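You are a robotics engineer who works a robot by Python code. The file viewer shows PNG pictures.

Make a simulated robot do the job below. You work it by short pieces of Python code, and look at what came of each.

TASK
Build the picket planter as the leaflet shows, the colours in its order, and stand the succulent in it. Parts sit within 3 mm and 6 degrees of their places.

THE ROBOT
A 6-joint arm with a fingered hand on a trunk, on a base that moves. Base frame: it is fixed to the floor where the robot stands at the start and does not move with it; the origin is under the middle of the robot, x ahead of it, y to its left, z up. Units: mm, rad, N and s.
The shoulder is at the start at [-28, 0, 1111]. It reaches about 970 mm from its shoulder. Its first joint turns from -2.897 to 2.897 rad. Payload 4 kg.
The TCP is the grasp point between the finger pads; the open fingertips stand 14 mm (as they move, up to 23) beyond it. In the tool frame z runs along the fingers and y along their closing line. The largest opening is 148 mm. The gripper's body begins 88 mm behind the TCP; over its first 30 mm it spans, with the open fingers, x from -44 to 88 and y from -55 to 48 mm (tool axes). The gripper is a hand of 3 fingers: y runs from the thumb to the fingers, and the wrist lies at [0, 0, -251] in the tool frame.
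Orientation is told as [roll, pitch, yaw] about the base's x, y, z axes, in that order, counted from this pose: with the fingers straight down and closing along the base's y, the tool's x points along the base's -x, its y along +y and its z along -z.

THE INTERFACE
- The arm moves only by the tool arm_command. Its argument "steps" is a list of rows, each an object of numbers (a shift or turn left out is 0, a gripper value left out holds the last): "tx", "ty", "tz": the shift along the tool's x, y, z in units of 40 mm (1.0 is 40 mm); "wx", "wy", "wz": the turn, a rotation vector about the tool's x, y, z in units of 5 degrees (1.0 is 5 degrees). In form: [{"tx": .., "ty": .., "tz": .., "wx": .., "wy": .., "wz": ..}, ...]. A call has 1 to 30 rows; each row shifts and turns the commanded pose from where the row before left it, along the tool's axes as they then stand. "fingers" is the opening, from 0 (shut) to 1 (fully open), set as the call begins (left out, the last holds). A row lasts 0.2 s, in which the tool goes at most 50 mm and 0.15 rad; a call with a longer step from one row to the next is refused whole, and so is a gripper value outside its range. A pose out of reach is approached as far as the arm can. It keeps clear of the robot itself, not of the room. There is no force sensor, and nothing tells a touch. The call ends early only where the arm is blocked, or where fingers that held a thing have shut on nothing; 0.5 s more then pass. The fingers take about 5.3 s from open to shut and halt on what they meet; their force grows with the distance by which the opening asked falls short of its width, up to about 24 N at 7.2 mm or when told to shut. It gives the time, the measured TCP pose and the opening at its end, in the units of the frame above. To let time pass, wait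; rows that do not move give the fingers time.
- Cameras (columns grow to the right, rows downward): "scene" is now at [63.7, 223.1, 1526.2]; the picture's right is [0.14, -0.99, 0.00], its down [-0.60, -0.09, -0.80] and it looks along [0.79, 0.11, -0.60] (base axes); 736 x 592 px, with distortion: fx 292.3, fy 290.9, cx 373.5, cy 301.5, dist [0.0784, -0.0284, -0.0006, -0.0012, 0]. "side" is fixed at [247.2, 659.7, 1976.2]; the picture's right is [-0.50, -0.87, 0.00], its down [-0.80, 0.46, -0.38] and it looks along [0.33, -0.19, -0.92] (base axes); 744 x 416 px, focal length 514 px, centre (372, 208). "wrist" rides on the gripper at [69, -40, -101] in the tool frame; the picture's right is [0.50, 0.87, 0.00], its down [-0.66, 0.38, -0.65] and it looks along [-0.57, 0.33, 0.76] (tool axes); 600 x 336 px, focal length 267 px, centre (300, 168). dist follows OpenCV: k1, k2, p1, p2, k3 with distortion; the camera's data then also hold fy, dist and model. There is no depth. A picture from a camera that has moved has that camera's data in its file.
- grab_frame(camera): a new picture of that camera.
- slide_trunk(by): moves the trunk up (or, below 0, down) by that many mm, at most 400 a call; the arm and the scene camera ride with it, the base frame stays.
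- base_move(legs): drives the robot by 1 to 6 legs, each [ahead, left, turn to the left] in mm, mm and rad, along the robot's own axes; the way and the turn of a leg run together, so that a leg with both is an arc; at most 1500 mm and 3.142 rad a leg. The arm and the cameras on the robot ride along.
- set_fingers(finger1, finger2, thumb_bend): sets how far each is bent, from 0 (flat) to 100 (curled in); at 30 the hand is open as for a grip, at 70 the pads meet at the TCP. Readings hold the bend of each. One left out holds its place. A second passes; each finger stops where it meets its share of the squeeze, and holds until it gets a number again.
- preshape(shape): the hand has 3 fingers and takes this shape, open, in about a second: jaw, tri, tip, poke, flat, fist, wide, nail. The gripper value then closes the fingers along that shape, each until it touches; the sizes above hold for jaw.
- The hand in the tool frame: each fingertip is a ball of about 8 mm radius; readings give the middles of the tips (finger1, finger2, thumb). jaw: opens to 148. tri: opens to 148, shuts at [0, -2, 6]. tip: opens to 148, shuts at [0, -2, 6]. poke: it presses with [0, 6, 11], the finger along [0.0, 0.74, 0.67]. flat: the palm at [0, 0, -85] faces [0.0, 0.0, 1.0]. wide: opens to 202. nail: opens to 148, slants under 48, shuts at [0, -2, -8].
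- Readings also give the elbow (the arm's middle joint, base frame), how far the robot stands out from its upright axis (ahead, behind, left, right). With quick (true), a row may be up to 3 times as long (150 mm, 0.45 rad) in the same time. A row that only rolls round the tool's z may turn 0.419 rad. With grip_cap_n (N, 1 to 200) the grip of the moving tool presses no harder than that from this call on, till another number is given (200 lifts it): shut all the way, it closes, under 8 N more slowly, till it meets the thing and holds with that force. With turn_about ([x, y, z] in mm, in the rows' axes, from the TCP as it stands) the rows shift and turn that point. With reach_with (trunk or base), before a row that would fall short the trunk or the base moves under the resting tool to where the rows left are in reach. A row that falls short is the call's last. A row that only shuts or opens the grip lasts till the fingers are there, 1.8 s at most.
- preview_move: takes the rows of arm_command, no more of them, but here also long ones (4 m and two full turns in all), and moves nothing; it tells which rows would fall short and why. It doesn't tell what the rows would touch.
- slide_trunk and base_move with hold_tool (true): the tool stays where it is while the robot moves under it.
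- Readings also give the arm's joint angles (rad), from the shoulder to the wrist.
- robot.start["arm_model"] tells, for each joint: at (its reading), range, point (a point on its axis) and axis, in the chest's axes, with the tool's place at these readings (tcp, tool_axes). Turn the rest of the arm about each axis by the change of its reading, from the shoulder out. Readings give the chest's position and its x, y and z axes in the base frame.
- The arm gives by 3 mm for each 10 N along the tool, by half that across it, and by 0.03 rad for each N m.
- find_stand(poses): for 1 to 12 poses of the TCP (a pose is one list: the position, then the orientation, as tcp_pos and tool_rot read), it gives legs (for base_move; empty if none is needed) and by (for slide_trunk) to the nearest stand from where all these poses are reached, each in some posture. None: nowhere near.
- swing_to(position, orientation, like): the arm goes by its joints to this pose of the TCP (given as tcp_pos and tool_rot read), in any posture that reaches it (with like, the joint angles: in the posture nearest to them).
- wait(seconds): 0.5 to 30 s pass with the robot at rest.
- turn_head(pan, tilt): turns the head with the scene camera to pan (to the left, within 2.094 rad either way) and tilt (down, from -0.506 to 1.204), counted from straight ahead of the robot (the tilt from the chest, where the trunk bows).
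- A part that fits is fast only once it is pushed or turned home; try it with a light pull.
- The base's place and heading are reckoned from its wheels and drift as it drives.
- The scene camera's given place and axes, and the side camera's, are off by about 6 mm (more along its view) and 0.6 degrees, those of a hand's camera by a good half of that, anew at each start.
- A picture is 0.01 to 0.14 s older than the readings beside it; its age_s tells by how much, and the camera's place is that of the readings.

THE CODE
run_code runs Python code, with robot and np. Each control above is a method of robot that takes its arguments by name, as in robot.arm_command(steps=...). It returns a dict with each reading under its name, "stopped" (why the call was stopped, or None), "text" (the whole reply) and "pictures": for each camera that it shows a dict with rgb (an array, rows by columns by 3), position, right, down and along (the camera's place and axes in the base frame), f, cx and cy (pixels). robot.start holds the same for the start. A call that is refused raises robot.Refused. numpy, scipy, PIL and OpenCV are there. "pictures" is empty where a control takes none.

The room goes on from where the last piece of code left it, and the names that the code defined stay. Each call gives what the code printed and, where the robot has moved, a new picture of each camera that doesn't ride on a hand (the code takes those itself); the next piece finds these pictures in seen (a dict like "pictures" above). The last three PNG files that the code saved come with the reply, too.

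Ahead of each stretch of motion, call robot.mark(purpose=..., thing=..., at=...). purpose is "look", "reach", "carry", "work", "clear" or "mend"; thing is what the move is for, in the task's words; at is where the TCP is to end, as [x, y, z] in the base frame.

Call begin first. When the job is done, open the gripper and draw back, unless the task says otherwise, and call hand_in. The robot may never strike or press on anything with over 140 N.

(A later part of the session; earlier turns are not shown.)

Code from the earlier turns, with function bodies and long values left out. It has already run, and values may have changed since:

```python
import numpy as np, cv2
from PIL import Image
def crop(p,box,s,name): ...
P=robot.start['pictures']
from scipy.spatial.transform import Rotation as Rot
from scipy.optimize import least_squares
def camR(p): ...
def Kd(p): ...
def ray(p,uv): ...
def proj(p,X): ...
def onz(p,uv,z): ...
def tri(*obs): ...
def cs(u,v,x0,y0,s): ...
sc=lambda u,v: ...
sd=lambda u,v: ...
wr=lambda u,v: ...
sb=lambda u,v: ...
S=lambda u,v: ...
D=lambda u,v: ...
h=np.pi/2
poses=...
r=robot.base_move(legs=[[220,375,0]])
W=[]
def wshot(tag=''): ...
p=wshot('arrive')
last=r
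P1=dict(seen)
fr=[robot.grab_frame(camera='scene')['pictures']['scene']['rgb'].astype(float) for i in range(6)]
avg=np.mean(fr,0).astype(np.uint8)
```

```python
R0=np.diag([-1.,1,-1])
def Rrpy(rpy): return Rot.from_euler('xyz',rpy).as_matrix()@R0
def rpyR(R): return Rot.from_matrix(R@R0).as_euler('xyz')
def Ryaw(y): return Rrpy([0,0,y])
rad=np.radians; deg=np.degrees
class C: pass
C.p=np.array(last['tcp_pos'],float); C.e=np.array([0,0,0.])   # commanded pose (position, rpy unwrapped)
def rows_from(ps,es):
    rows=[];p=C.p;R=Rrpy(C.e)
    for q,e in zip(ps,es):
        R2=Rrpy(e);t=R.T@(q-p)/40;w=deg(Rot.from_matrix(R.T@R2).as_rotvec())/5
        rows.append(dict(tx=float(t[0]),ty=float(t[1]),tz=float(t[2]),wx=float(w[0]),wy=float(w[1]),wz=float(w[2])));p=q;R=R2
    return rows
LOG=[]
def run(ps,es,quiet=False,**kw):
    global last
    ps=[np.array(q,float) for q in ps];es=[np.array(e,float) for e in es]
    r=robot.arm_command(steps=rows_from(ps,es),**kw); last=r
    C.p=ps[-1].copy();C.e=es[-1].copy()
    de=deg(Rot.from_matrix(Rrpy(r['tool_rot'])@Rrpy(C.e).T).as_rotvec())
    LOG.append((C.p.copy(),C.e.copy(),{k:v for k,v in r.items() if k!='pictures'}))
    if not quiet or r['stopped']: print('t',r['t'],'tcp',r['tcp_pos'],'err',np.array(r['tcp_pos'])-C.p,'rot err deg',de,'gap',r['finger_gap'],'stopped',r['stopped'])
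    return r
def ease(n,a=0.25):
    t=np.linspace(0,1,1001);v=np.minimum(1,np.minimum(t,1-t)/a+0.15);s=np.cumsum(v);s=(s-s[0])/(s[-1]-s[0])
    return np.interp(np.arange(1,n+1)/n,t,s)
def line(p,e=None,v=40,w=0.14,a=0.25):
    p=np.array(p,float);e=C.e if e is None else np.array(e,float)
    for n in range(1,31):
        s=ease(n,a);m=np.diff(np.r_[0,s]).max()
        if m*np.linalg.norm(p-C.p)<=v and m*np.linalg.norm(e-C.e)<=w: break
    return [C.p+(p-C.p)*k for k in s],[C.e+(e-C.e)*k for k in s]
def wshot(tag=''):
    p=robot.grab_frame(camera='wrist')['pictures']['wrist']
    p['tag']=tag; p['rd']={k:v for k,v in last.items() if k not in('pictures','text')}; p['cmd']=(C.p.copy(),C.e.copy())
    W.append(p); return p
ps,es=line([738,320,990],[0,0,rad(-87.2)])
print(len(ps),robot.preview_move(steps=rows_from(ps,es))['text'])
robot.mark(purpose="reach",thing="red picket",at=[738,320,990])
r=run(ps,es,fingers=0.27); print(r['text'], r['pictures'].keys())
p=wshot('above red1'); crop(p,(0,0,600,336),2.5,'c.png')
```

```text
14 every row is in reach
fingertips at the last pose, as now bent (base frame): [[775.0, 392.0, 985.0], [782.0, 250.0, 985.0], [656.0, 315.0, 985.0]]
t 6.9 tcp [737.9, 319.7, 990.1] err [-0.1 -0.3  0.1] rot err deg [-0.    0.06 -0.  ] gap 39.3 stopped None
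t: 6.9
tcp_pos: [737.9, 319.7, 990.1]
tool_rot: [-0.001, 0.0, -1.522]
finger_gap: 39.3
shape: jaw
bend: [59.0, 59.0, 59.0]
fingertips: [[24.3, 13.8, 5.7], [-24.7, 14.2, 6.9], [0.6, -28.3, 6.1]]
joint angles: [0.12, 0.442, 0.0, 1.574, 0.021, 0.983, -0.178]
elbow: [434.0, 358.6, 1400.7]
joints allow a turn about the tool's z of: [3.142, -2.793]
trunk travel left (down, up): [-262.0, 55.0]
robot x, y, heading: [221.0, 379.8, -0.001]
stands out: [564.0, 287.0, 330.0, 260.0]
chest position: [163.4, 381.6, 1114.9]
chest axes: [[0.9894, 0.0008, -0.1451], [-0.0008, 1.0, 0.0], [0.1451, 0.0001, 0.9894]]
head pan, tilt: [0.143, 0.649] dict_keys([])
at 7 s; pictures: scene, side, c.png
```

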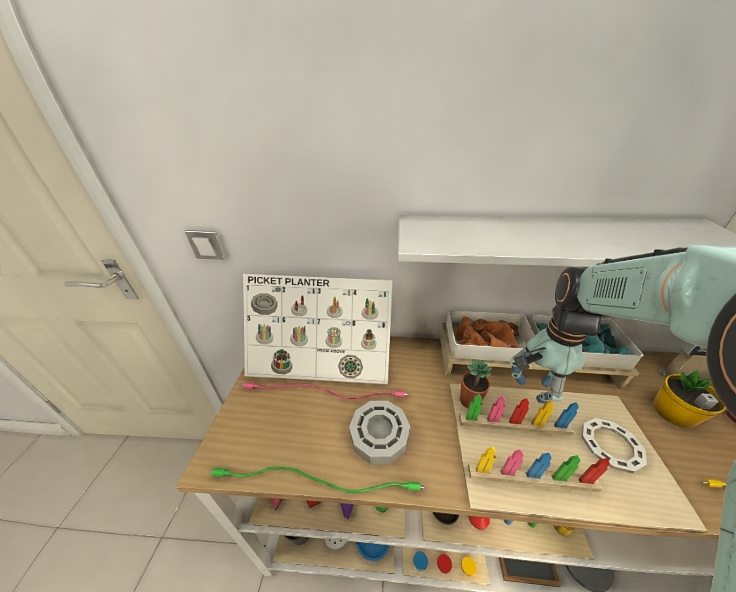

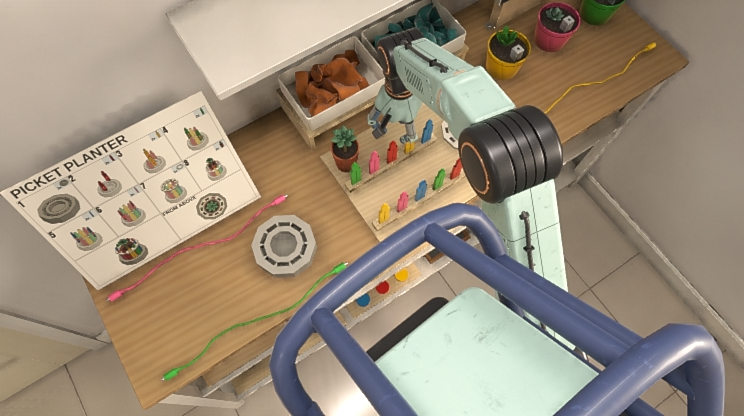

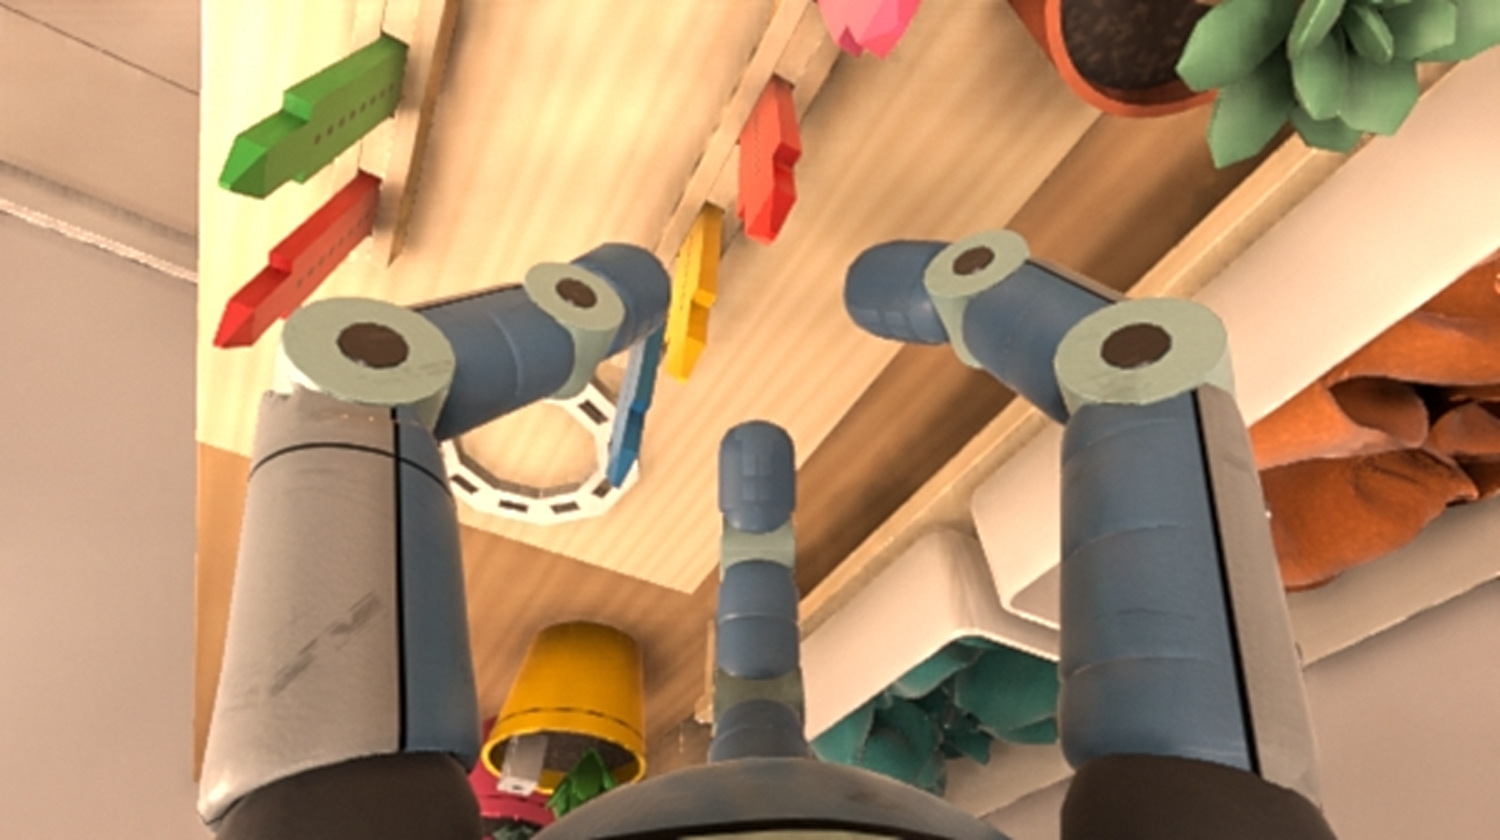

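```python
def zoom(p,box,s,name,segs=None,pts=None,grid=10):
    im=p['rgb'] if isinstance(p,dict) else p
    x0,y0,x1,y1=box
    c=cv2.resize(np.ascontiguousarray(im[y0:y1,x0:x1]),None,fx=s,fy=s,interpolation=cv2.INTER_CUBIC)
    f=lambda q:(int(round(((q[0]-x0+.5)*s-.5)*16)),int(round(((q[1]-y0+.5)*s-.5)*16)))
    if grid:
        for u in range(-(-x0//grid)*grid,x1,grid):
            X=int((u-x0+.5)*s);cv2.line(c,(X,0),(X,8),(0,0,0),1);cv2.putText(c,str(u),(X-12,20),0,0.4,(0,0,0),1)
        for v in range(-(-y0//grid)*grid,y1,grid):
            Y=int((v-y0+.5)*s);cv2.line(c,(0,Y),(8,Y),(0,0,0),1);cv2.putText(c,str(v),(10,Y+4),0,0.4,(0,0,0),1)
    for sg in (segs or []):
        cv2.line(c,f(sg[0]),f(sg[1]),sg[2] if len(sg)>2 else (0,255,255),1,cv2.LINE_AA,4)
    for q in (pts if pts is not None else []): cv2.circle(c,f(q),32,(0,0,255),-1,cv2.LINE_AA,4)
    if name: Image.fromarray(c).save(name)
    return c
zoom(W[1],(75,0,185,145),8,'a.png')
zoom(W[1],(255,0,375,160),8,'b.png')
zoom(W[0],(180,0,350,170),8,'c.png')
```

```text
at 7 s; pictures: a.png, b.png, c.png
```

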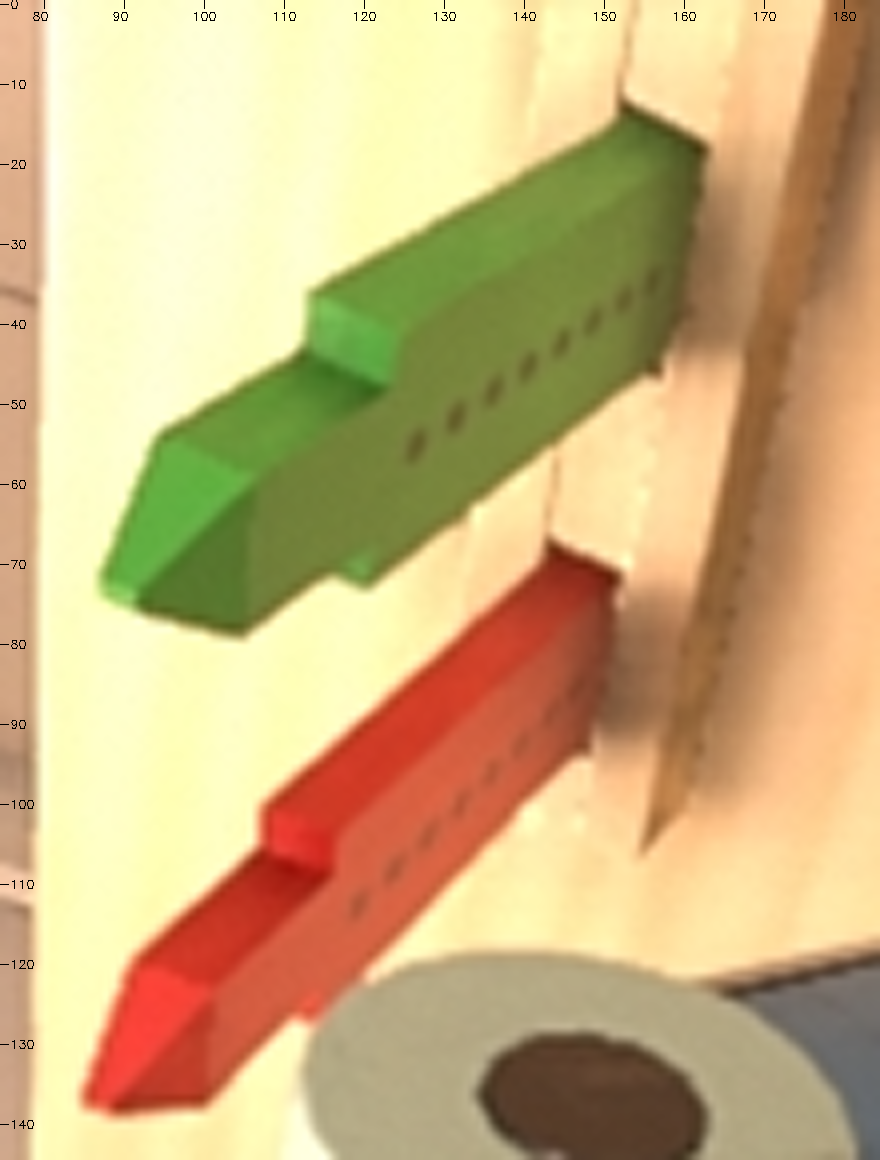

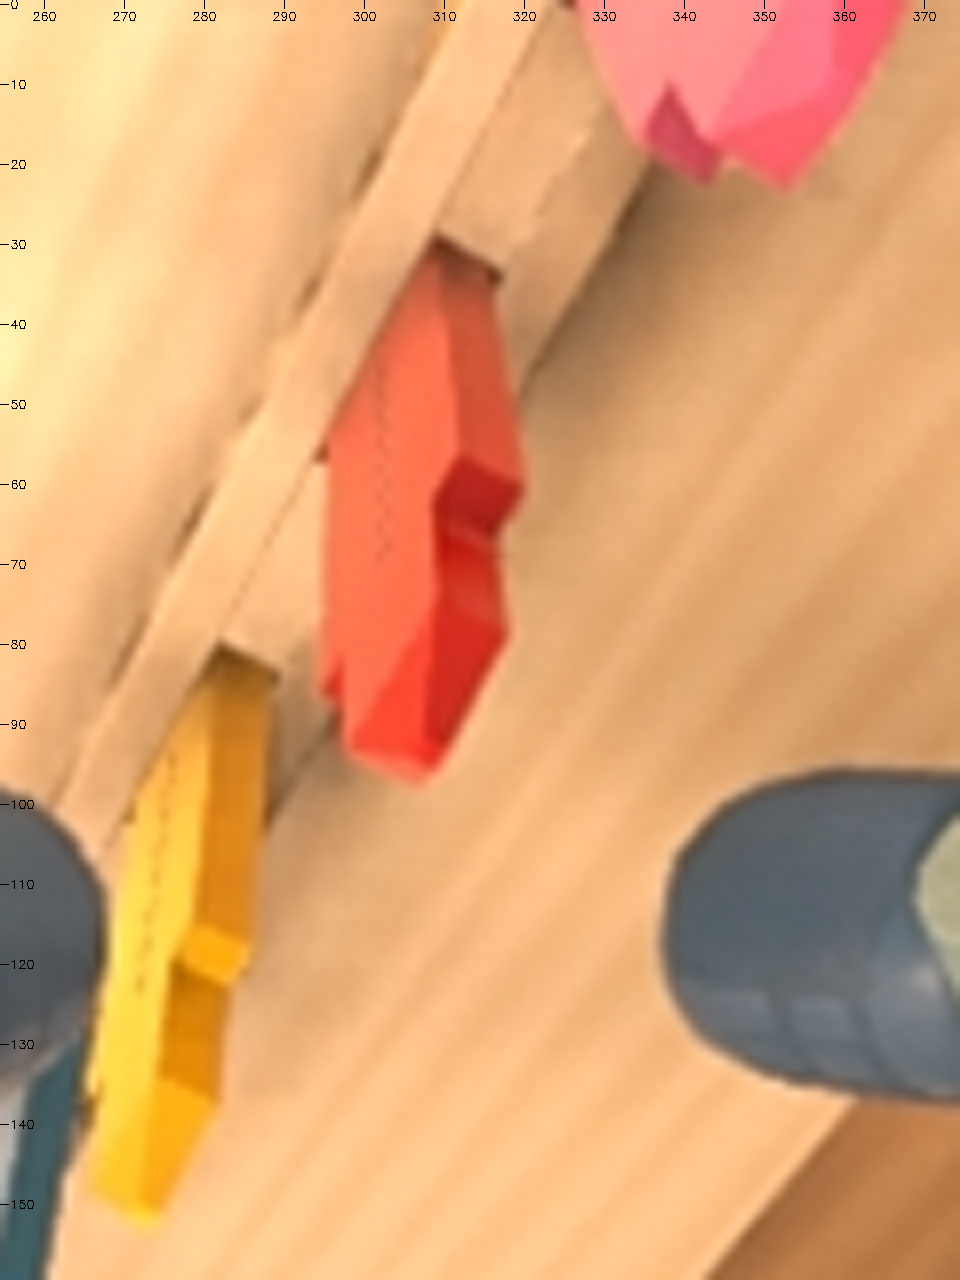

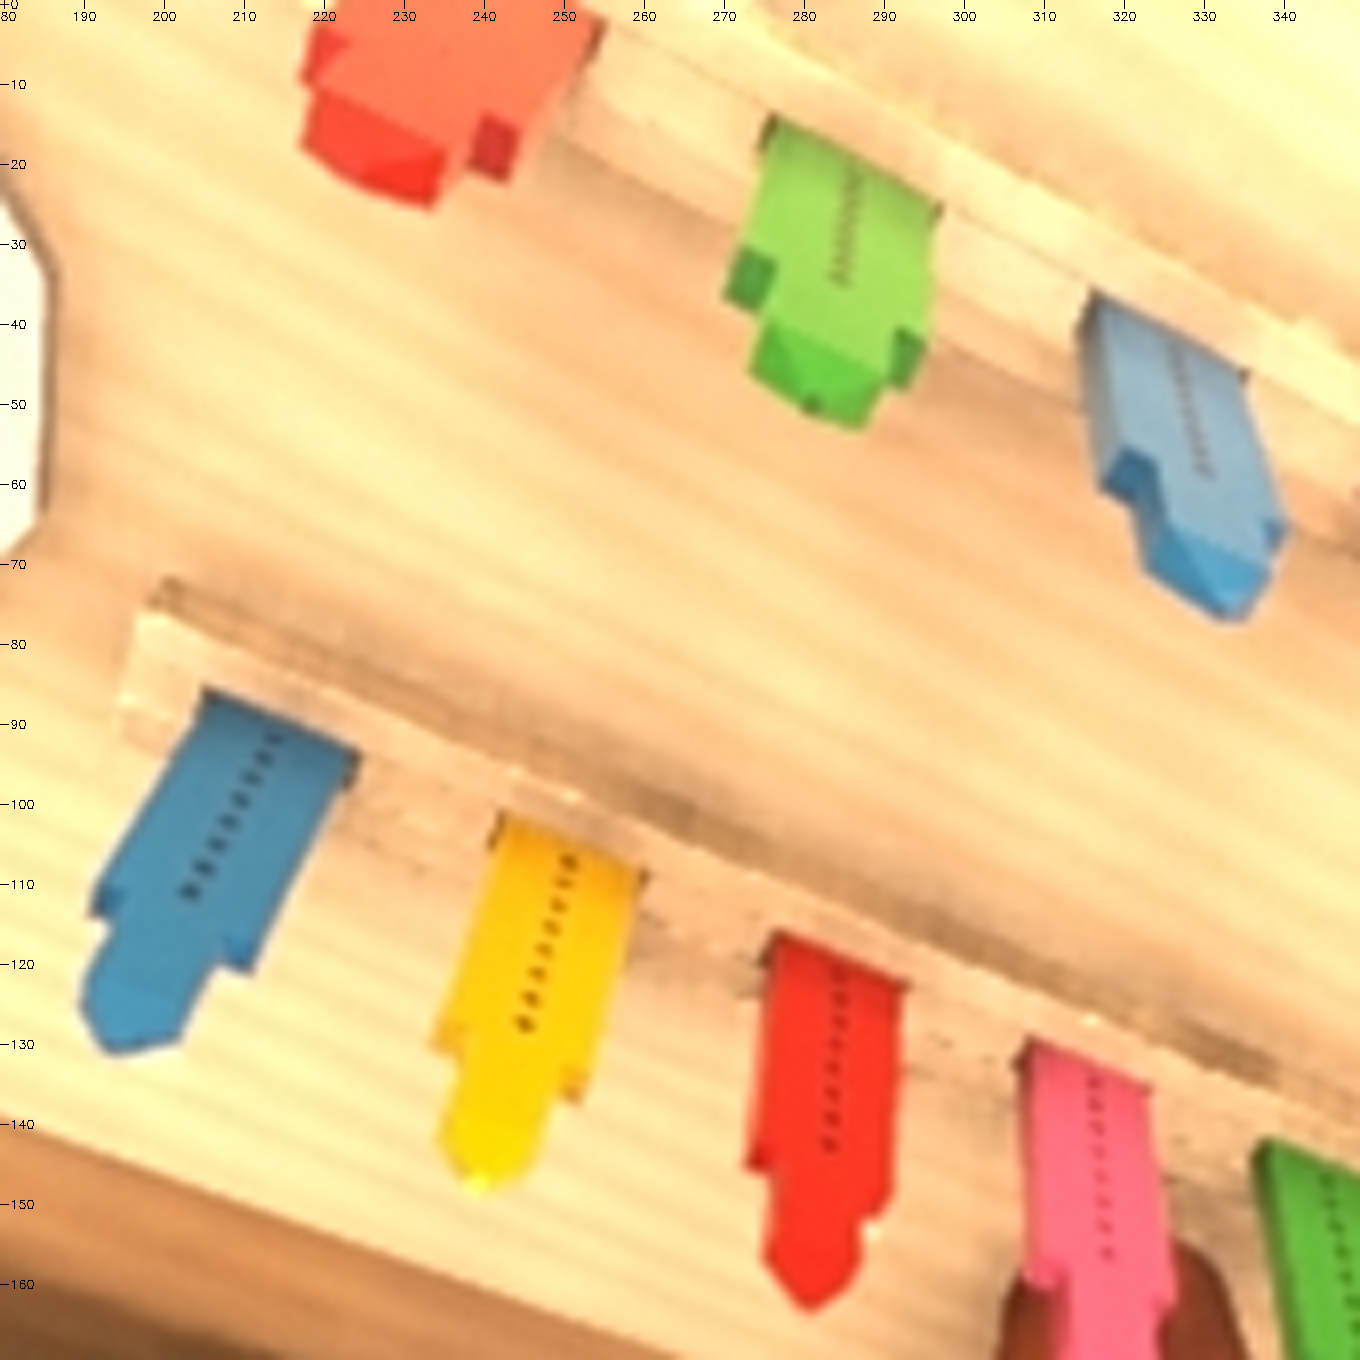

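```python
A=lambda u,v:cs(u,v,75,0,8);B=lambda u,v:cs(u,v,255,0,8);Cc=lambda u,v:cs(u,v,180,0,8)
ob=[]
def add(k,row,i,f,L):
    for sa,b,z,u,v in L: ob.append((k,row,i,sa,b,z,f(u,v)))
add(1,0,1,A,[(-1,'w','s',310,292),(1,'w','s',400,332),(-1,'n','s',305,348),(1,'n','s',388,387),(-1,'n','t',158,435),(1,'n','t',258,472),(1,'-n','t',243,637),(1,'-w','s',368,589),(0,'0','p',120,595)])
add(1,0,0,A,[(-1,'w','s',263,803),(1,'w','s',338,830),(-1,'n','t',132,960),(1,'n','t',213,985),(1,'-n','t',207,1104),(0,'0','p',98,1105)])
add(1,1,2,B,[(-1,'w','s',460,455),(1,'w','s',525,487),(-1,'n','s',435,502),(-1,'n','t',430,598),(1,'n','t',508,635),(-1,'-n','t',343,750),(-1,'-w','s',320,695),(0,'0','p',422,772)])
add(1,1,1,B,[(-1,'w','s',196,922),(1,'w','s',252,950),(-1,'n','s',178,958),(1,'n','s',234,987),(-1,'n','t',158,1076),(1,'n','t',219,1102),(0,'0','p',143,1222)])
add(0,0,1,Cc,[(-1,'-w','s',740,246),(1,'-w','s',723,297),(1,'-n','s',758,313),(-1,'-n','s',777,262),(-1,'n','s',900,327),(-1,'w','s',929,342),(1,'w','s',908,393),(1,'-n','t',750,372),(1,'n','t',864,431),(0,'0','p',812,405)])
add(0,0,2,Cc,[(1,'-w','s',1098,488),(-1,'-w','s',1123,445),(-1,'-n','s',1154,460),(-1,'w','s',1289,529)])
add(0,0,0,Cc,[(-1,'n','s',487,113),(-1,'w','s',520,131),(1,'w','s',507,185),(1,'-n','t',300,148),(1,'n','t',435,211)])
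add(0,1,0,Cc,[(1,'-w','s',88,914),(1,'w','s',252,975),(0,'0','p',113,1052)])
add(0,1,1,Cc,[(1,'-w','s',430,1049),(1,'w','s',578,1106),(0,'0','p',479,1185)])
add(0,1,2,Cc,[(1,'-w','s',745,1168),(0,'0','p',810,1308)])
# nominal camera in tool frame
for p in W:
    R=Rrpy(p['rd']['tool_rot']);print(R.T@(p['position']-p['rd']['tcp_pos']),(camR(p)@R).round(4).tolist())
def corr(p,x):
    q=dict(p);R=camR(p);q['position']=p['position']+R.T@x[:3]
    R2=Rot.from_rotvec(rad(x[3:6])).as_matrix()@R
    q['right'],q['down'],q['along']=R2
    if len(x)>6: q['f']=p['f']*(1+x[6]/100)
    return q
def res(x,pr=False):
    x0,y0,th,pit,dr,dy,w,t,n,zs,zt,zp=x[:12];cams=[corr(p,x[12:18]) for p in W[:2]]
    Rz=Rot.from_euler('z',rad(th)).as_matrix();o=[]
    for k,row,i,sa,b,z,uv in ob:
        X=np.array([x0,y0,0])+Rz@np.array([row*dr+sa*t,i*pit+row*dy+{'w':w,'-w':-w,'n':n,'-n':-n,'0':0}[b],{'s':zs,'t':zt,'p':zp}[z]])
        e=proj(cams[k],X)[0]-uv;o+=list(e/0.4)
    return np.r_[o,x[12:15]/3,x[15:18]/0.3]
s=least_squares(res,np.r_[623,209,3,52,120,0,13,4,8,905,925,936,np.zeros(6)])
sg=np.sqrt(np.diag(np.linalg.inv(s.jac.T@s.jac)))
print(s.x,sg,np.std(s.fun)*0.4,sep='\n')
XC=s.x[12:18]
p=W[1];R=Rrpy(p['rd']['tool_rot']);T=np.array(p['rd']['tcp_pos'])
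ft=T+np.array(p['rd']['fingertips'])@R.T
print(proj(p,ft),proj(corr(p,XC),ft))
def ballsegs(q,X,r=8,col=(0,255,255)):
    d=X-q['position'];d/=np.linalg.norm(d);a=np.cross(d,[0,0,1.]);a/=np.linalg.norm(a);b=np.cross(d,a)
    u=proj(q,[X+r*(a*np.cos(t)+b*np.sin(t)) for t in np.linspace(0,2*np.pi,37)])
    return [(u[i],u[i+1],col) for i in range(36)]
zoom(p,(210,80,400,230),7,'a.png',sum([ballsegs(p,X,col=(255,0,0))+ballsegs(corr(p,XC),X) for X in ft],[]));
```

```text
[  67.9   -38.4  -102.02] [[0.5, 0.866, 0.0015], [-0.6546, 0.3791, -0.654], [-0.567, 0.3261, 0.7565]]
[  68.54  -40.21 -101.86] [[0.5002, 0.8659, 0.0006], [-0.6536, 0.3779, -0.6557], [-0.568, 0.3276, 0.755]]
[626.03 214.28   3.75  51.67 119.4   -0.13  12.28   3.23   7.5  905.12 925.91 937.41  -1.23   0.08   0.07   0.33  -0.06  -0.08]
[0.51 0.42 0.3  0.26 0.63 0.21 0.1  0.05 0.08 3.18 3.14 3.14 0.83 2.11 2.37 0.12 0.21 0.23]
0.3316442077350039
[[353.14 122.39]
 [300.94 185.78]
 [249.21 120.91]] [[355.52 120.52]
 [302.85 184.08]
 [251.43 119.16]]
at 7 s; pictures: a.png
```

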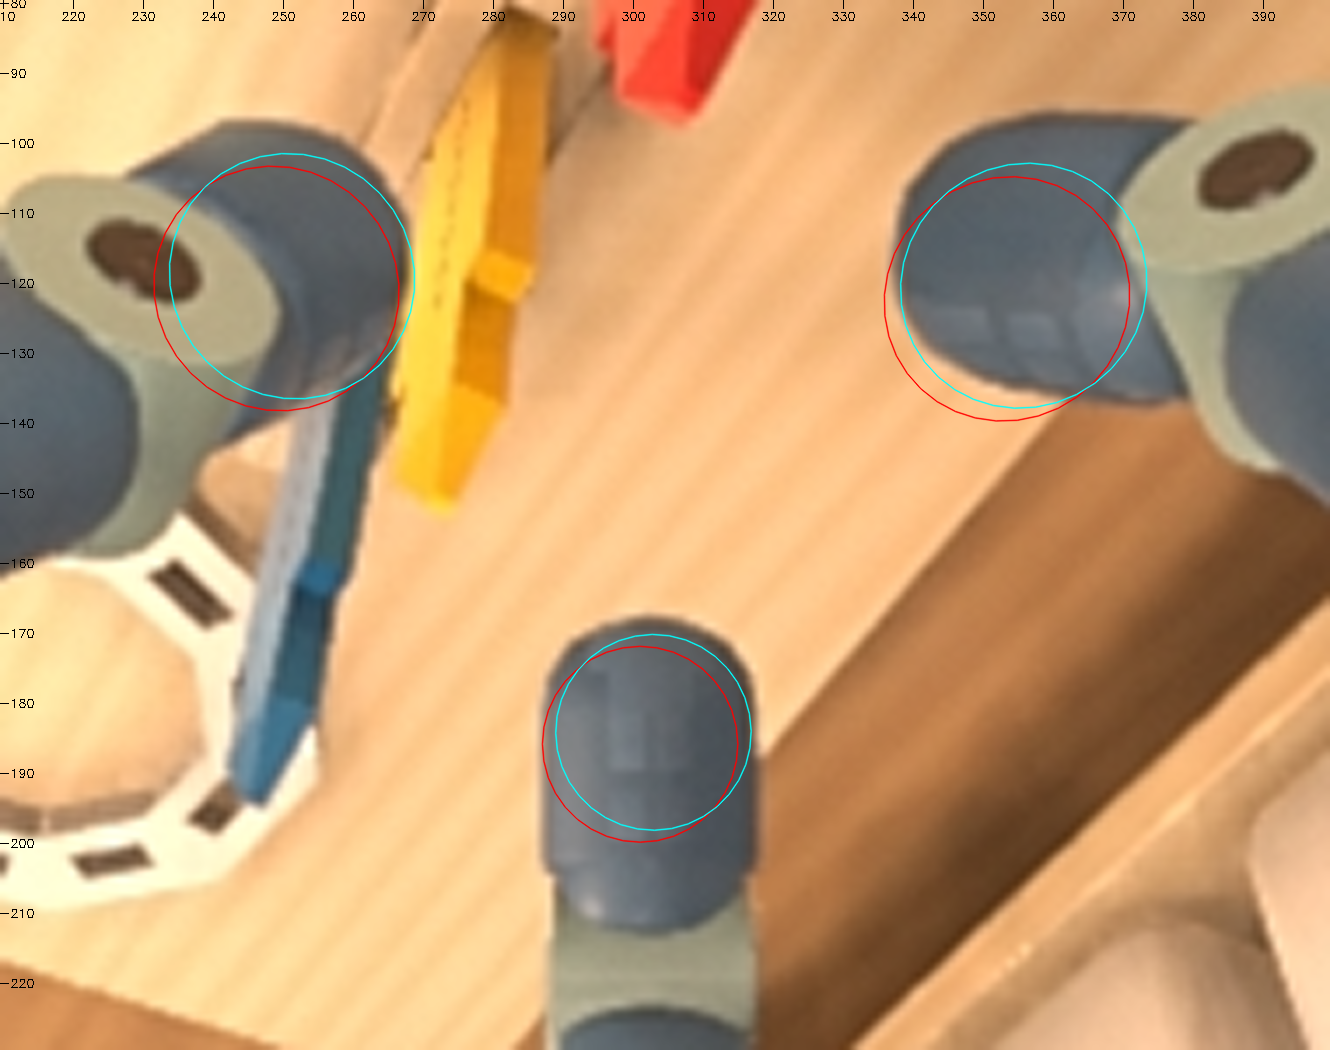

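```python
robot.mark(purpose="reach",thing="red picket",at=[743.1,325.4,902])
e=[0,0,rad(-86.7)]
ps=[[740,322,980],[742.5,324.8,958],[743.1,325.4,935],[743.1,325.4,915],[743.1,325.4,905],[743.1,325.4,902]]
r=run(ps,[e]*6,fingers=0.2);print(r['fingertips'],r['bend'])
p=wshot('at red1'); crop(p,(0,0,600,336),2.5,'c.png')
PK=dict(w=12.25,t=3.2,n=7.5,zt=20.8,zp=32.3,zb=-82)
def pk_edges(k=PK):
    w,t,n,zt,zp,zb=[k[a] for a in('w','t','n','zt','zp','zb')];E=[]
    for a in(-t,t):
        pl=[(a,-w,zb),(a,-w,0),(a,-n,0),(a,-n,zt),(a/4,0,zp),(a,n,zt),(a,n,0),(a,w,0),(a,w,zb),(a,-w,zb)]
        E+=list(zip(pl[:-1],pl[1:]))
    for b,z in[(w,zb),(w,0),(n,0),(n,zt)]:
        for sg in(-1,1):E.append(((-t,sg*b,z),(t,sg*b,z)))
    return np.array(E,float)
def Rz(d): return Rot.from_euler('z',rad(d)).as_matrix()
def segs(q,E,R=np.eye(3),T=np.zeros(3),col=(0,255,255)):
    u=proj(q,E.reshape(-1,3)@R.T+T).reshape(-1,2,2);return [(a,b,col) for a,b in u]
def rackpos(row,i,x=s.x): return np.array([x[0],x[1],x[9]])+Rz(x[2])@[row*x[4],i*x[3]+row*x[5],0]
zoom(p,(180,0,420,260),5,'a.png',segs(corr(p,XC),pk_edges(),Rz(3.5),rackpos(1,2)));
```

```text
t 8.6 tcp [743.2, 322.4, 903.7] err [ 0.1 -3.   1.7] rot err deg [ 0.06 -0.11  0.01] gap 30.4 stopped None
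[[20.4, 11.7, 6.0], [-19.2, 10.7, 5.6], [0.4, -22.8, 6.0]] [62.0, 62.0, 62.0]
at 9 s; pictures: scene, side, c.png, a.png
```

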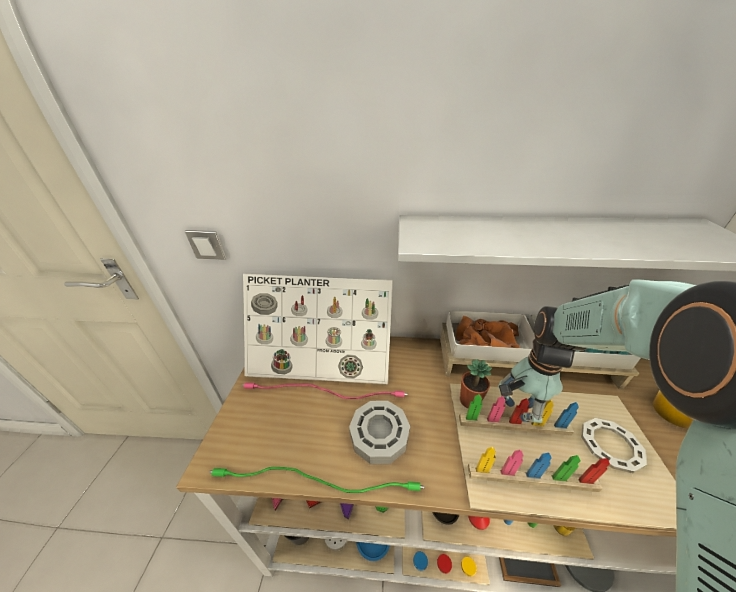

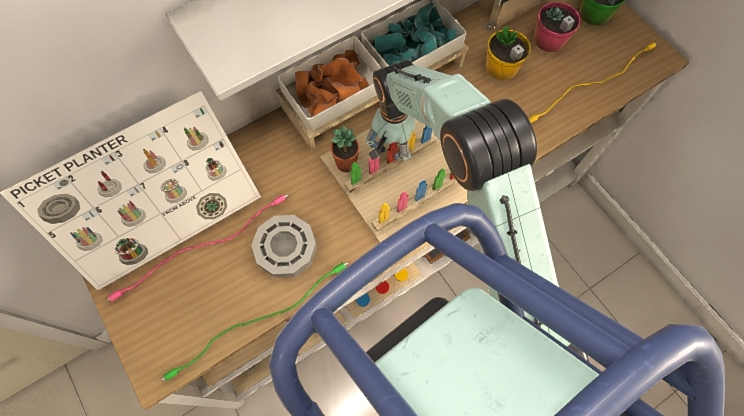

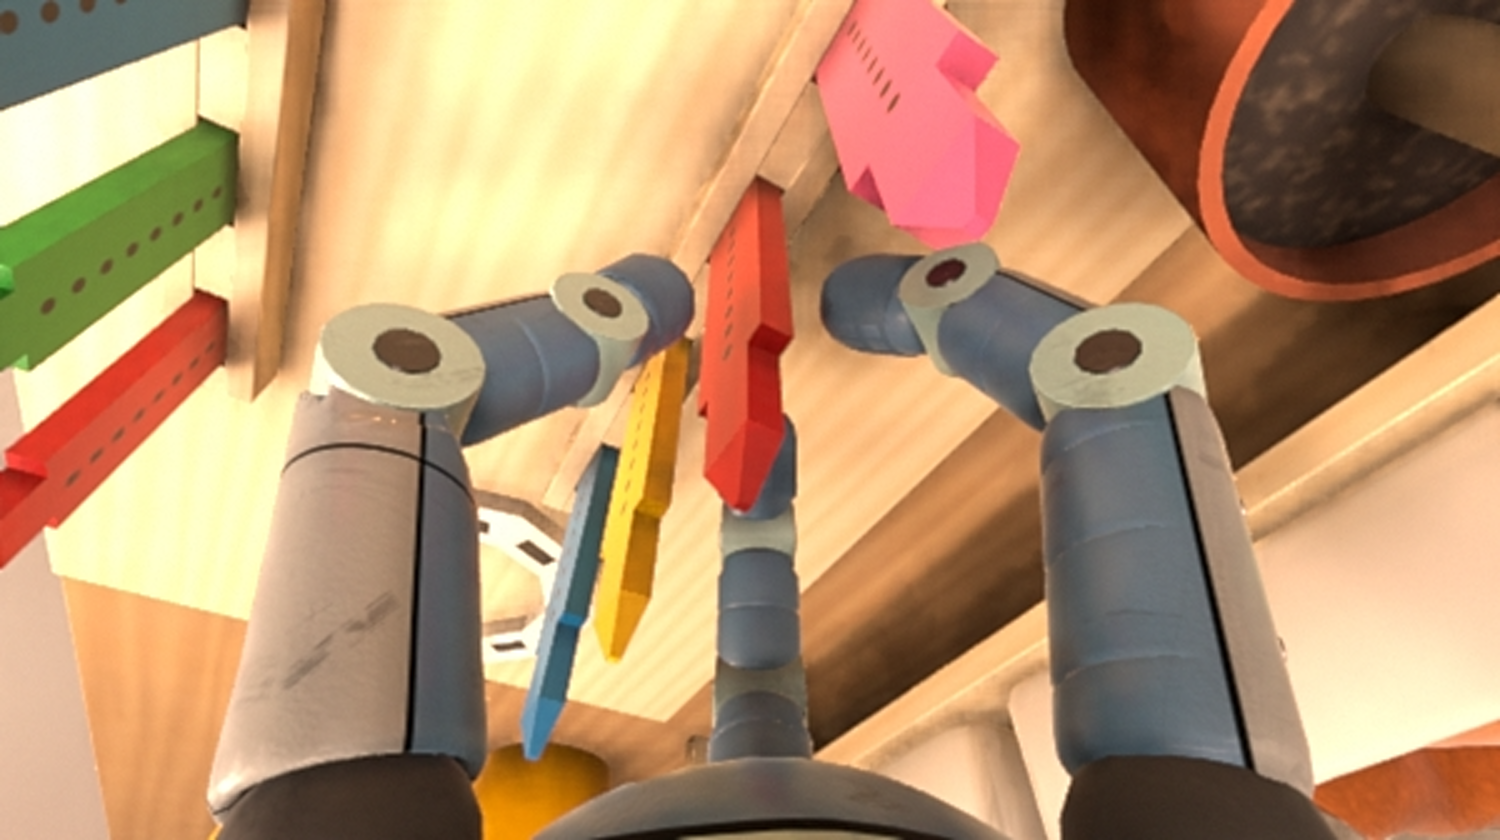

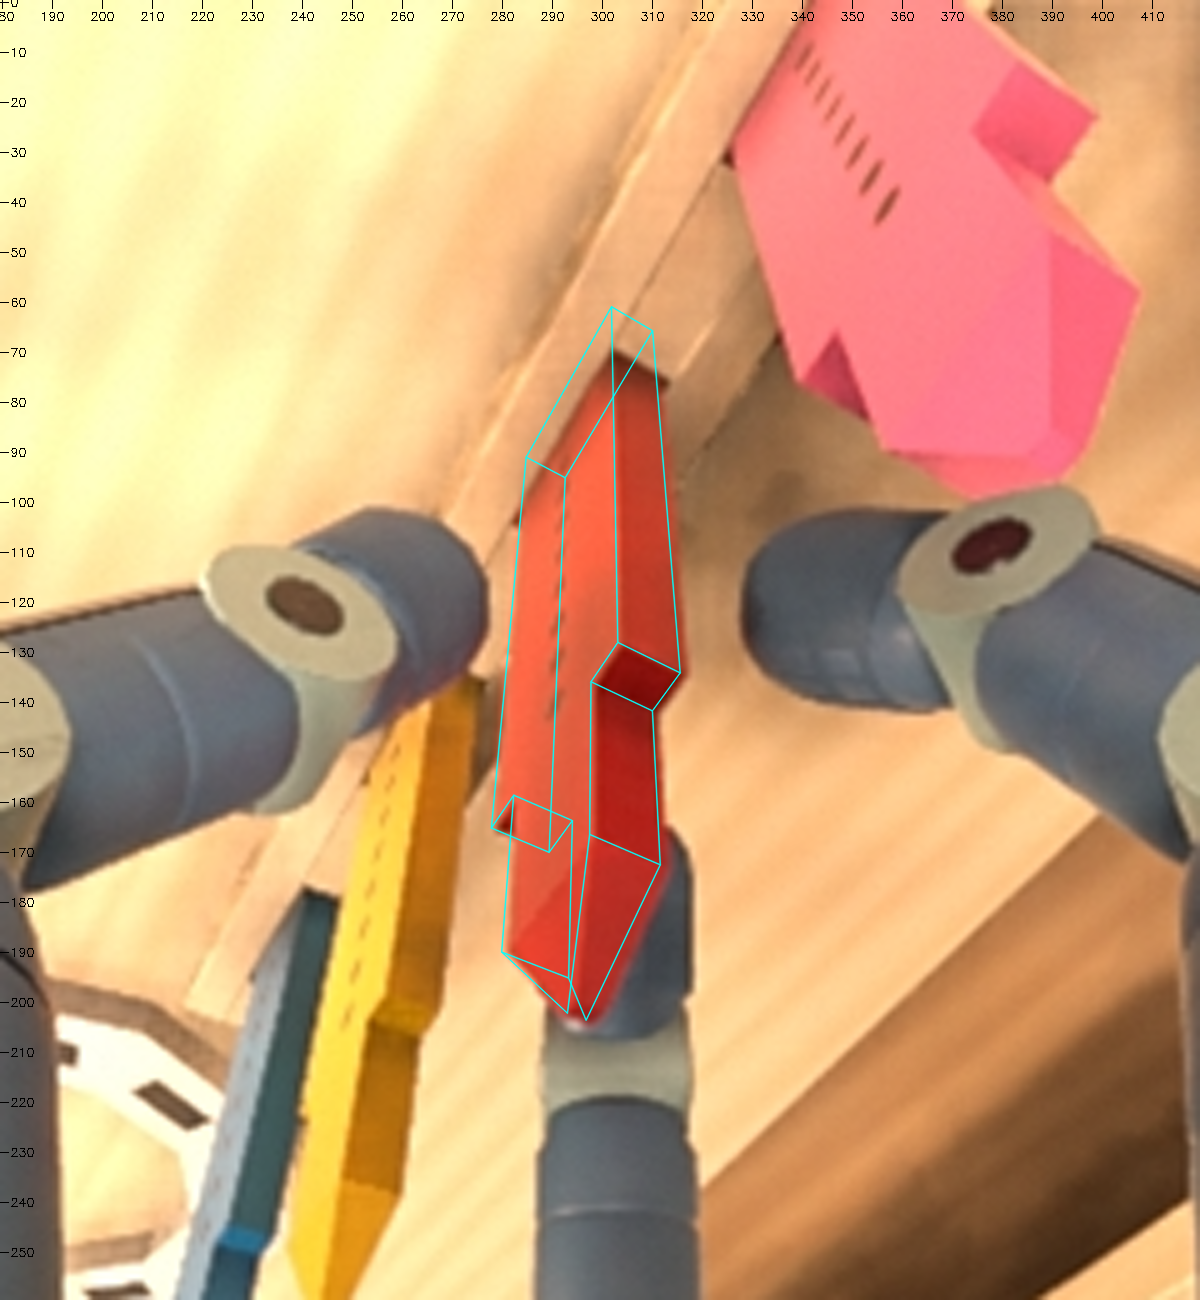

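```python
print(last['text'])
for p in W:
    R=Rrpy(p['rd']['tool_rot']);print(R.T@(p['position']-p['rd']['tcp_pos']),p['position'],p['age_s'])
for i in range(3):
    g=robot.grab_frame(camera='wrist');print(g['pictures']['wrist']['position'],g['text'][:300])
pv=robot.preview_move(steps=[dict(tx=0)]);print(pv)
print(np.array(last['tcp_pos'])+np.array(last['fingertips'])@Rrpy(last['tool_rot']).T)
```

```text
t: 8.6
tcp_pos: [743.2, 322.4, 903.7]
tool_rot: [0.002, 0.001, -1.513]
finger_gap: 30.4
shape: jaw
bend: [62.0, 62.0, 62.0]
fingertips: [[20.4, 11.7, 6.0], [-19.2, 10.7, 5.6], [0.4, -22.8, 6.0]]
joint angles: [0.108, 0.579, 0.0, 1.614, 0.021, 0.803, -0.178]
elbow: [471.2, 357.1, 1364.9]
joints allow a turn about the tool's z of: [3.142, -2.793]
trunk travel left (down, up): [-262.0, 55.0]
robot x, y, heading: [221.0, 379.9, -0.001]
stands out: [571.0, 287.0, 330.0, 260.0]
chest position: [163.4, 381.6, 1114.9]
chest axes: [[0.9894, 0.0008, -0.1451], [-0.0008, 1.0, 0.0], [0.1451, 0.0001, 0.9894]]
head pan, tilt: [0.143, 0.649]
[  67.9   -38.4  -102.02] [ 547.1  243.4 1182.7] 0.039
[  68.54  -40.21 -101.86] [ 694.5  386.2 1092. ] 0.039
[  70.12  -39.62 -100.31] [ 699.4  390.  1004. ] 0.049
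[ 699.4  390.  1004. ] taken
[ 699.4  390.  1004. ] taken
[ 699.4  390.  1004. ] taken
{'stopped': None, 'text': 'every row is in reach\nfingertips at the last pose, as now bent (base frame): [[753.0, 345.0, 897.0], [755.0, 305.0, 897.0], [720.0, 323.0, 897.0]]', 'every row is in reach': '', 'fingertips at the last pose, as now bent (base frame)': [[753.0, 345.0, 897.0], [755.0, 305.0, 897.0], [720.0, 323.0, 897.0]], 'pictures': {}}
[[753.71 343.45 897.74]
 [755.   303.86 898.1 ]
 [720.43 321.49 897.65]]
at 9 s; pictures: scene, side
```

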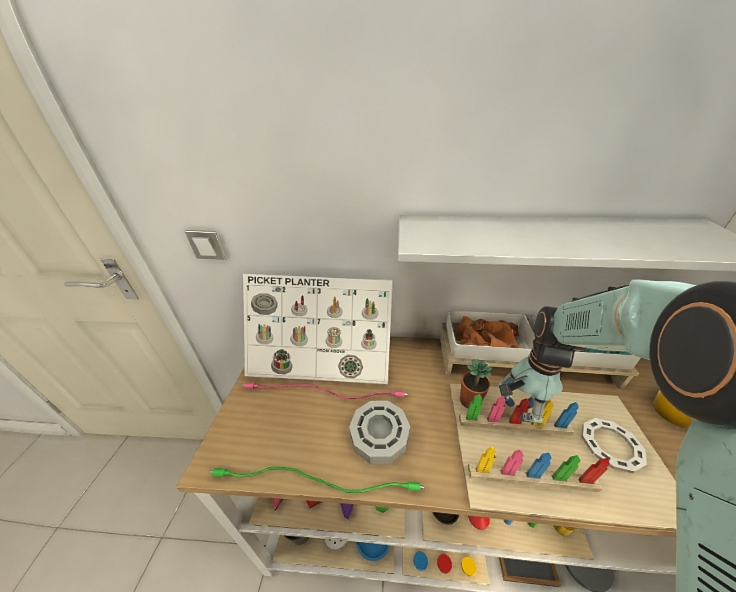

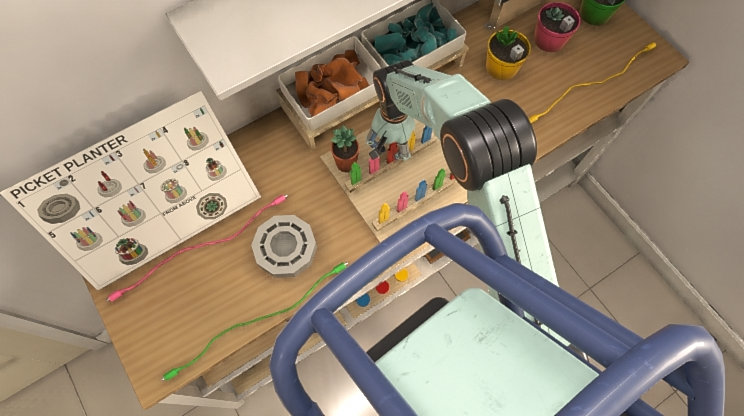

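```python
a_=rad(30);tl=np.arccos(0.7557)
er=np.array([np.cos(a_),-np.sin(a_),0]);ez=np.array([0,0,1.])
CT0=dict(position=np.array([68.9,-39.8,-101.3]),right=np.array([.5,.8660,0]),down=-np.cos(tl)*er-np.sin(tl)*ez,along=-np.sin(tl)*er+np.cos(tl)*ez,f=266.8,cx=300.,cy=168.)
def toolpose(p):
    R=camR(p).T@camR(CT0);return R,p['position']-R@CT0['position']
for p in W: R,T=toolpose(p);print(T,deg(rpyR(R)))
C.p=np.array([743.0,323.7,902.7])
r=run([[743.0,325.3,902.4]]*7,[C.e]*7,fingers=0);print(r['fingertips'],r['bend'])
p=wshot('grip red1');R,T=toolpose(p);print(T,deg(rpyR(R)))
zoom(p,(220,40,380,230),6,'a.png',segs(corr(p,XC),pk_edges(),Rz(3.5),rackpos(1,2)));
print(r['text'])
```

```text
[ 615.97  282.81 1081.23] [-0.22  0.02  0.  ]
[737.53 319.2  990.74] [ -0.06  -0.07 -87.19]
[743.07 323.61 902.62] [ -0.03   0.05 -86.68]
t 10.1 tcp [741.9, 326.3, 903.3] err [-1.1  1.   0.9] rot err deg [0.06 0.   0.01] gap 9.0 stopped None
[[4.6, 5.6, 2.8], [-5.5, 4.8, 2.8], [0.0, -12.0, 5.3]] [71.0, 71.0, 67.0]
[742.69 325.08 901.55] [ -0.04   0.02 -86.64]
t: 10.1
tcp_pos: [741.9, 326.3, 903.3]
tool_rot: [0.0, 0.001, -1.513]
finger_gap: 9.0
shape: jaw
bend: [71.0, 71.0, 67.0]
fingertips: [[4.6, 5.6, 2.8], [-5.5, 4.8, 2.8], [0.0, -12.0, 5.3]]
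joint angles: [0.105, 0.581, 0.0, 1.613, 0.021, 0.805, -0.175]
elbow: [472.7, 357.9, 1366.2]
joints allow a turn about the tool's z of: [3.142, -2.793]
trunk travel left (down, up): [-262.0, 55.0]
robot x, y, heading: [221.0, 379.9, -0.001]
stands out: [572.0, 287.0, 330.0, 260.0]
chest position: [163.4, 381.6, 1114.9]
chest axes: [[0.9894, 0.0008, -0.1451], [-0.0008, 1.0, 0.0], [0.1451, 0.0001, 0.9894]]
head pan, tilt: [0.143, 0.649]
at 10 s; pictures: scene, side, a.png
```

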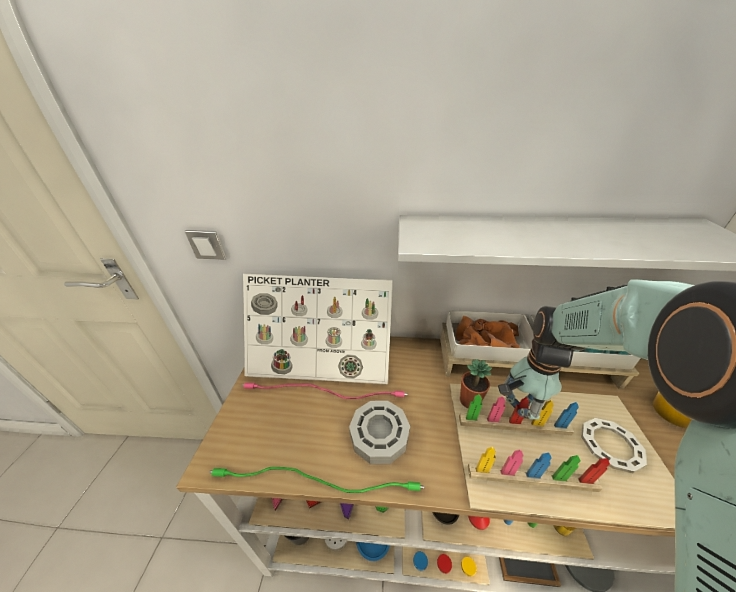

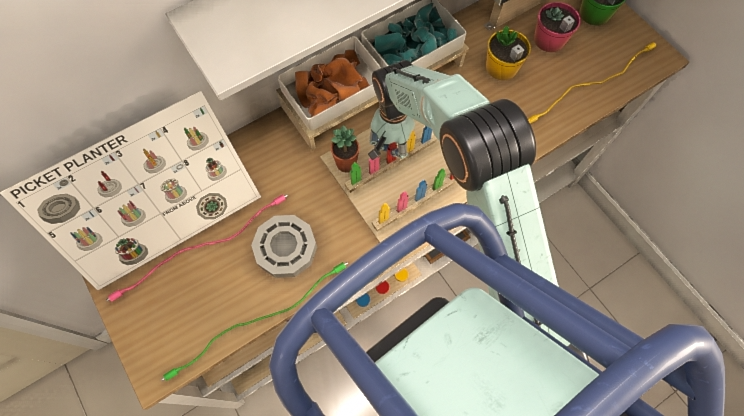

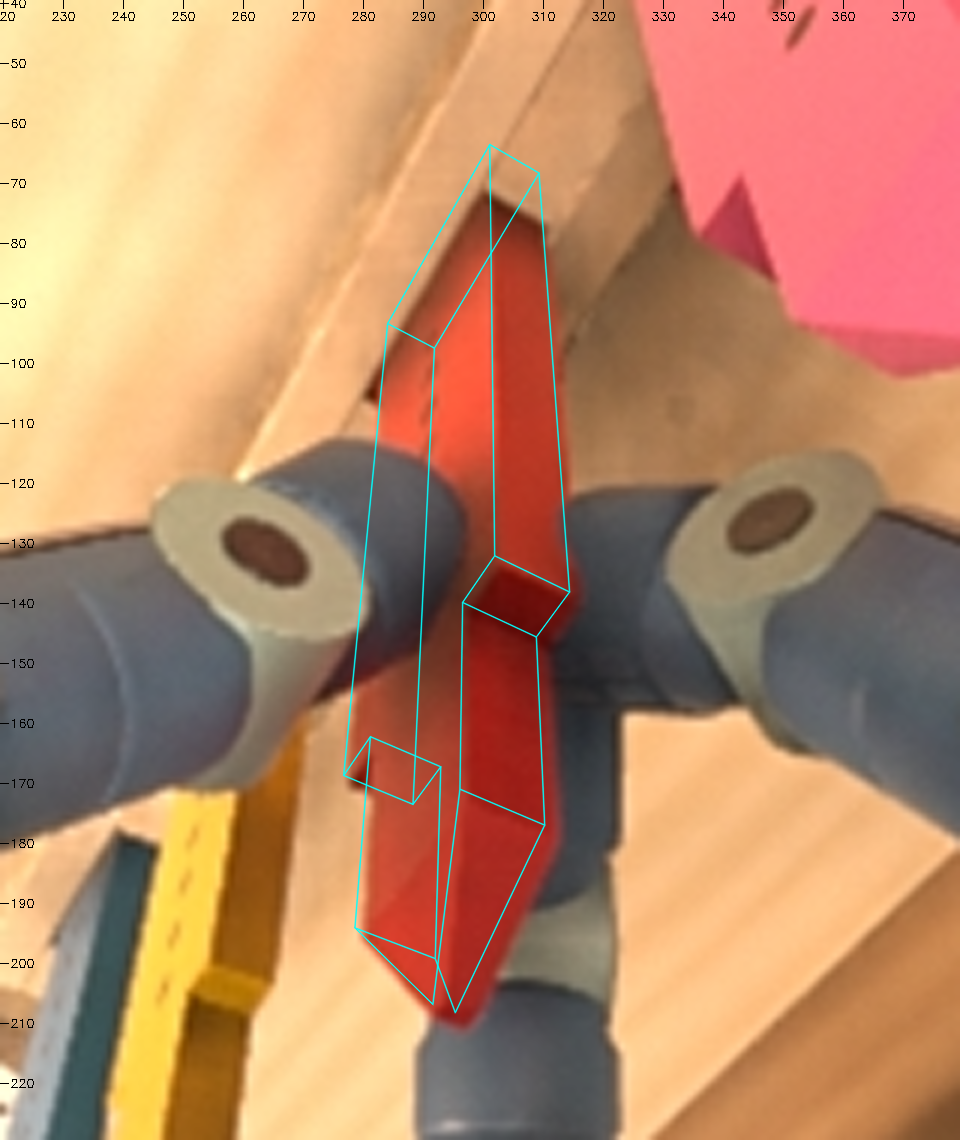

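```python
from scipy.ndimage import map_coordinates, gaussian_filter
def poly(pl): pl=list(pl);return list(zip(pl,pl[1:]+pl[:1]))
def deca(ap,z): return poly([Rz(18+36*k)@[ap/np.cos(rad(18)),0,z] for k in range(10)])
def slot_edges(rho,L,T,z,ks=range(10)):
    E=[]
    for k in ks: E+=poly([Rz(36*k)@[rho+a*T/2,b*L/2,z] for a,b in[(-1,-1),(1,-1),(1,1),(-1,1)]])
    return E
# slot centres, hand-picked
cS=[(160,232),(115,245),(86,283),(84,332),(113,373),(164,387),(213,371),(239,329),(235,280),(205,244)]
cD=[(126,632),(95,672),(93,722),(123,762),(172,777),(222,762),(255,720),(257,670),(226,631),(177,615)]
X=np.array([tri((P1['scene'],cs(*a,340,350,4)),sd(*b))[0] for a,b in zip(cS,cD)])
c=X.mean(0);print(c,np.linalg.norm((X-c)[:,:2],axis=1).mean())
for nm,p,L in(('scene',P1['scene'],[cs(*a,340,350,4) for a in cS]),('side',P['side'],[sd(*b)[1] for b in cD])):
    X=np.array([onz(p,u,847) for u in L]);c=X.mean(0);d=X-c
    print(nm,c,np.linalg.norm(d,axis=1).mean(),((deg(np.arctan2(d[:,1],d[:,0]))-36*np.arange(10)+180)%360-180).mean())
```

```text
[678.73 648.39 838.34] 48.994128473953936
scene [674.37 646.42 847.  ] 49.202561508290714 8.982288911846666
side [675.1 649.4 847. ] 49.04110776561146 7.429187219449557
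at 10 s; pictures: none, as the robot has not moved
```

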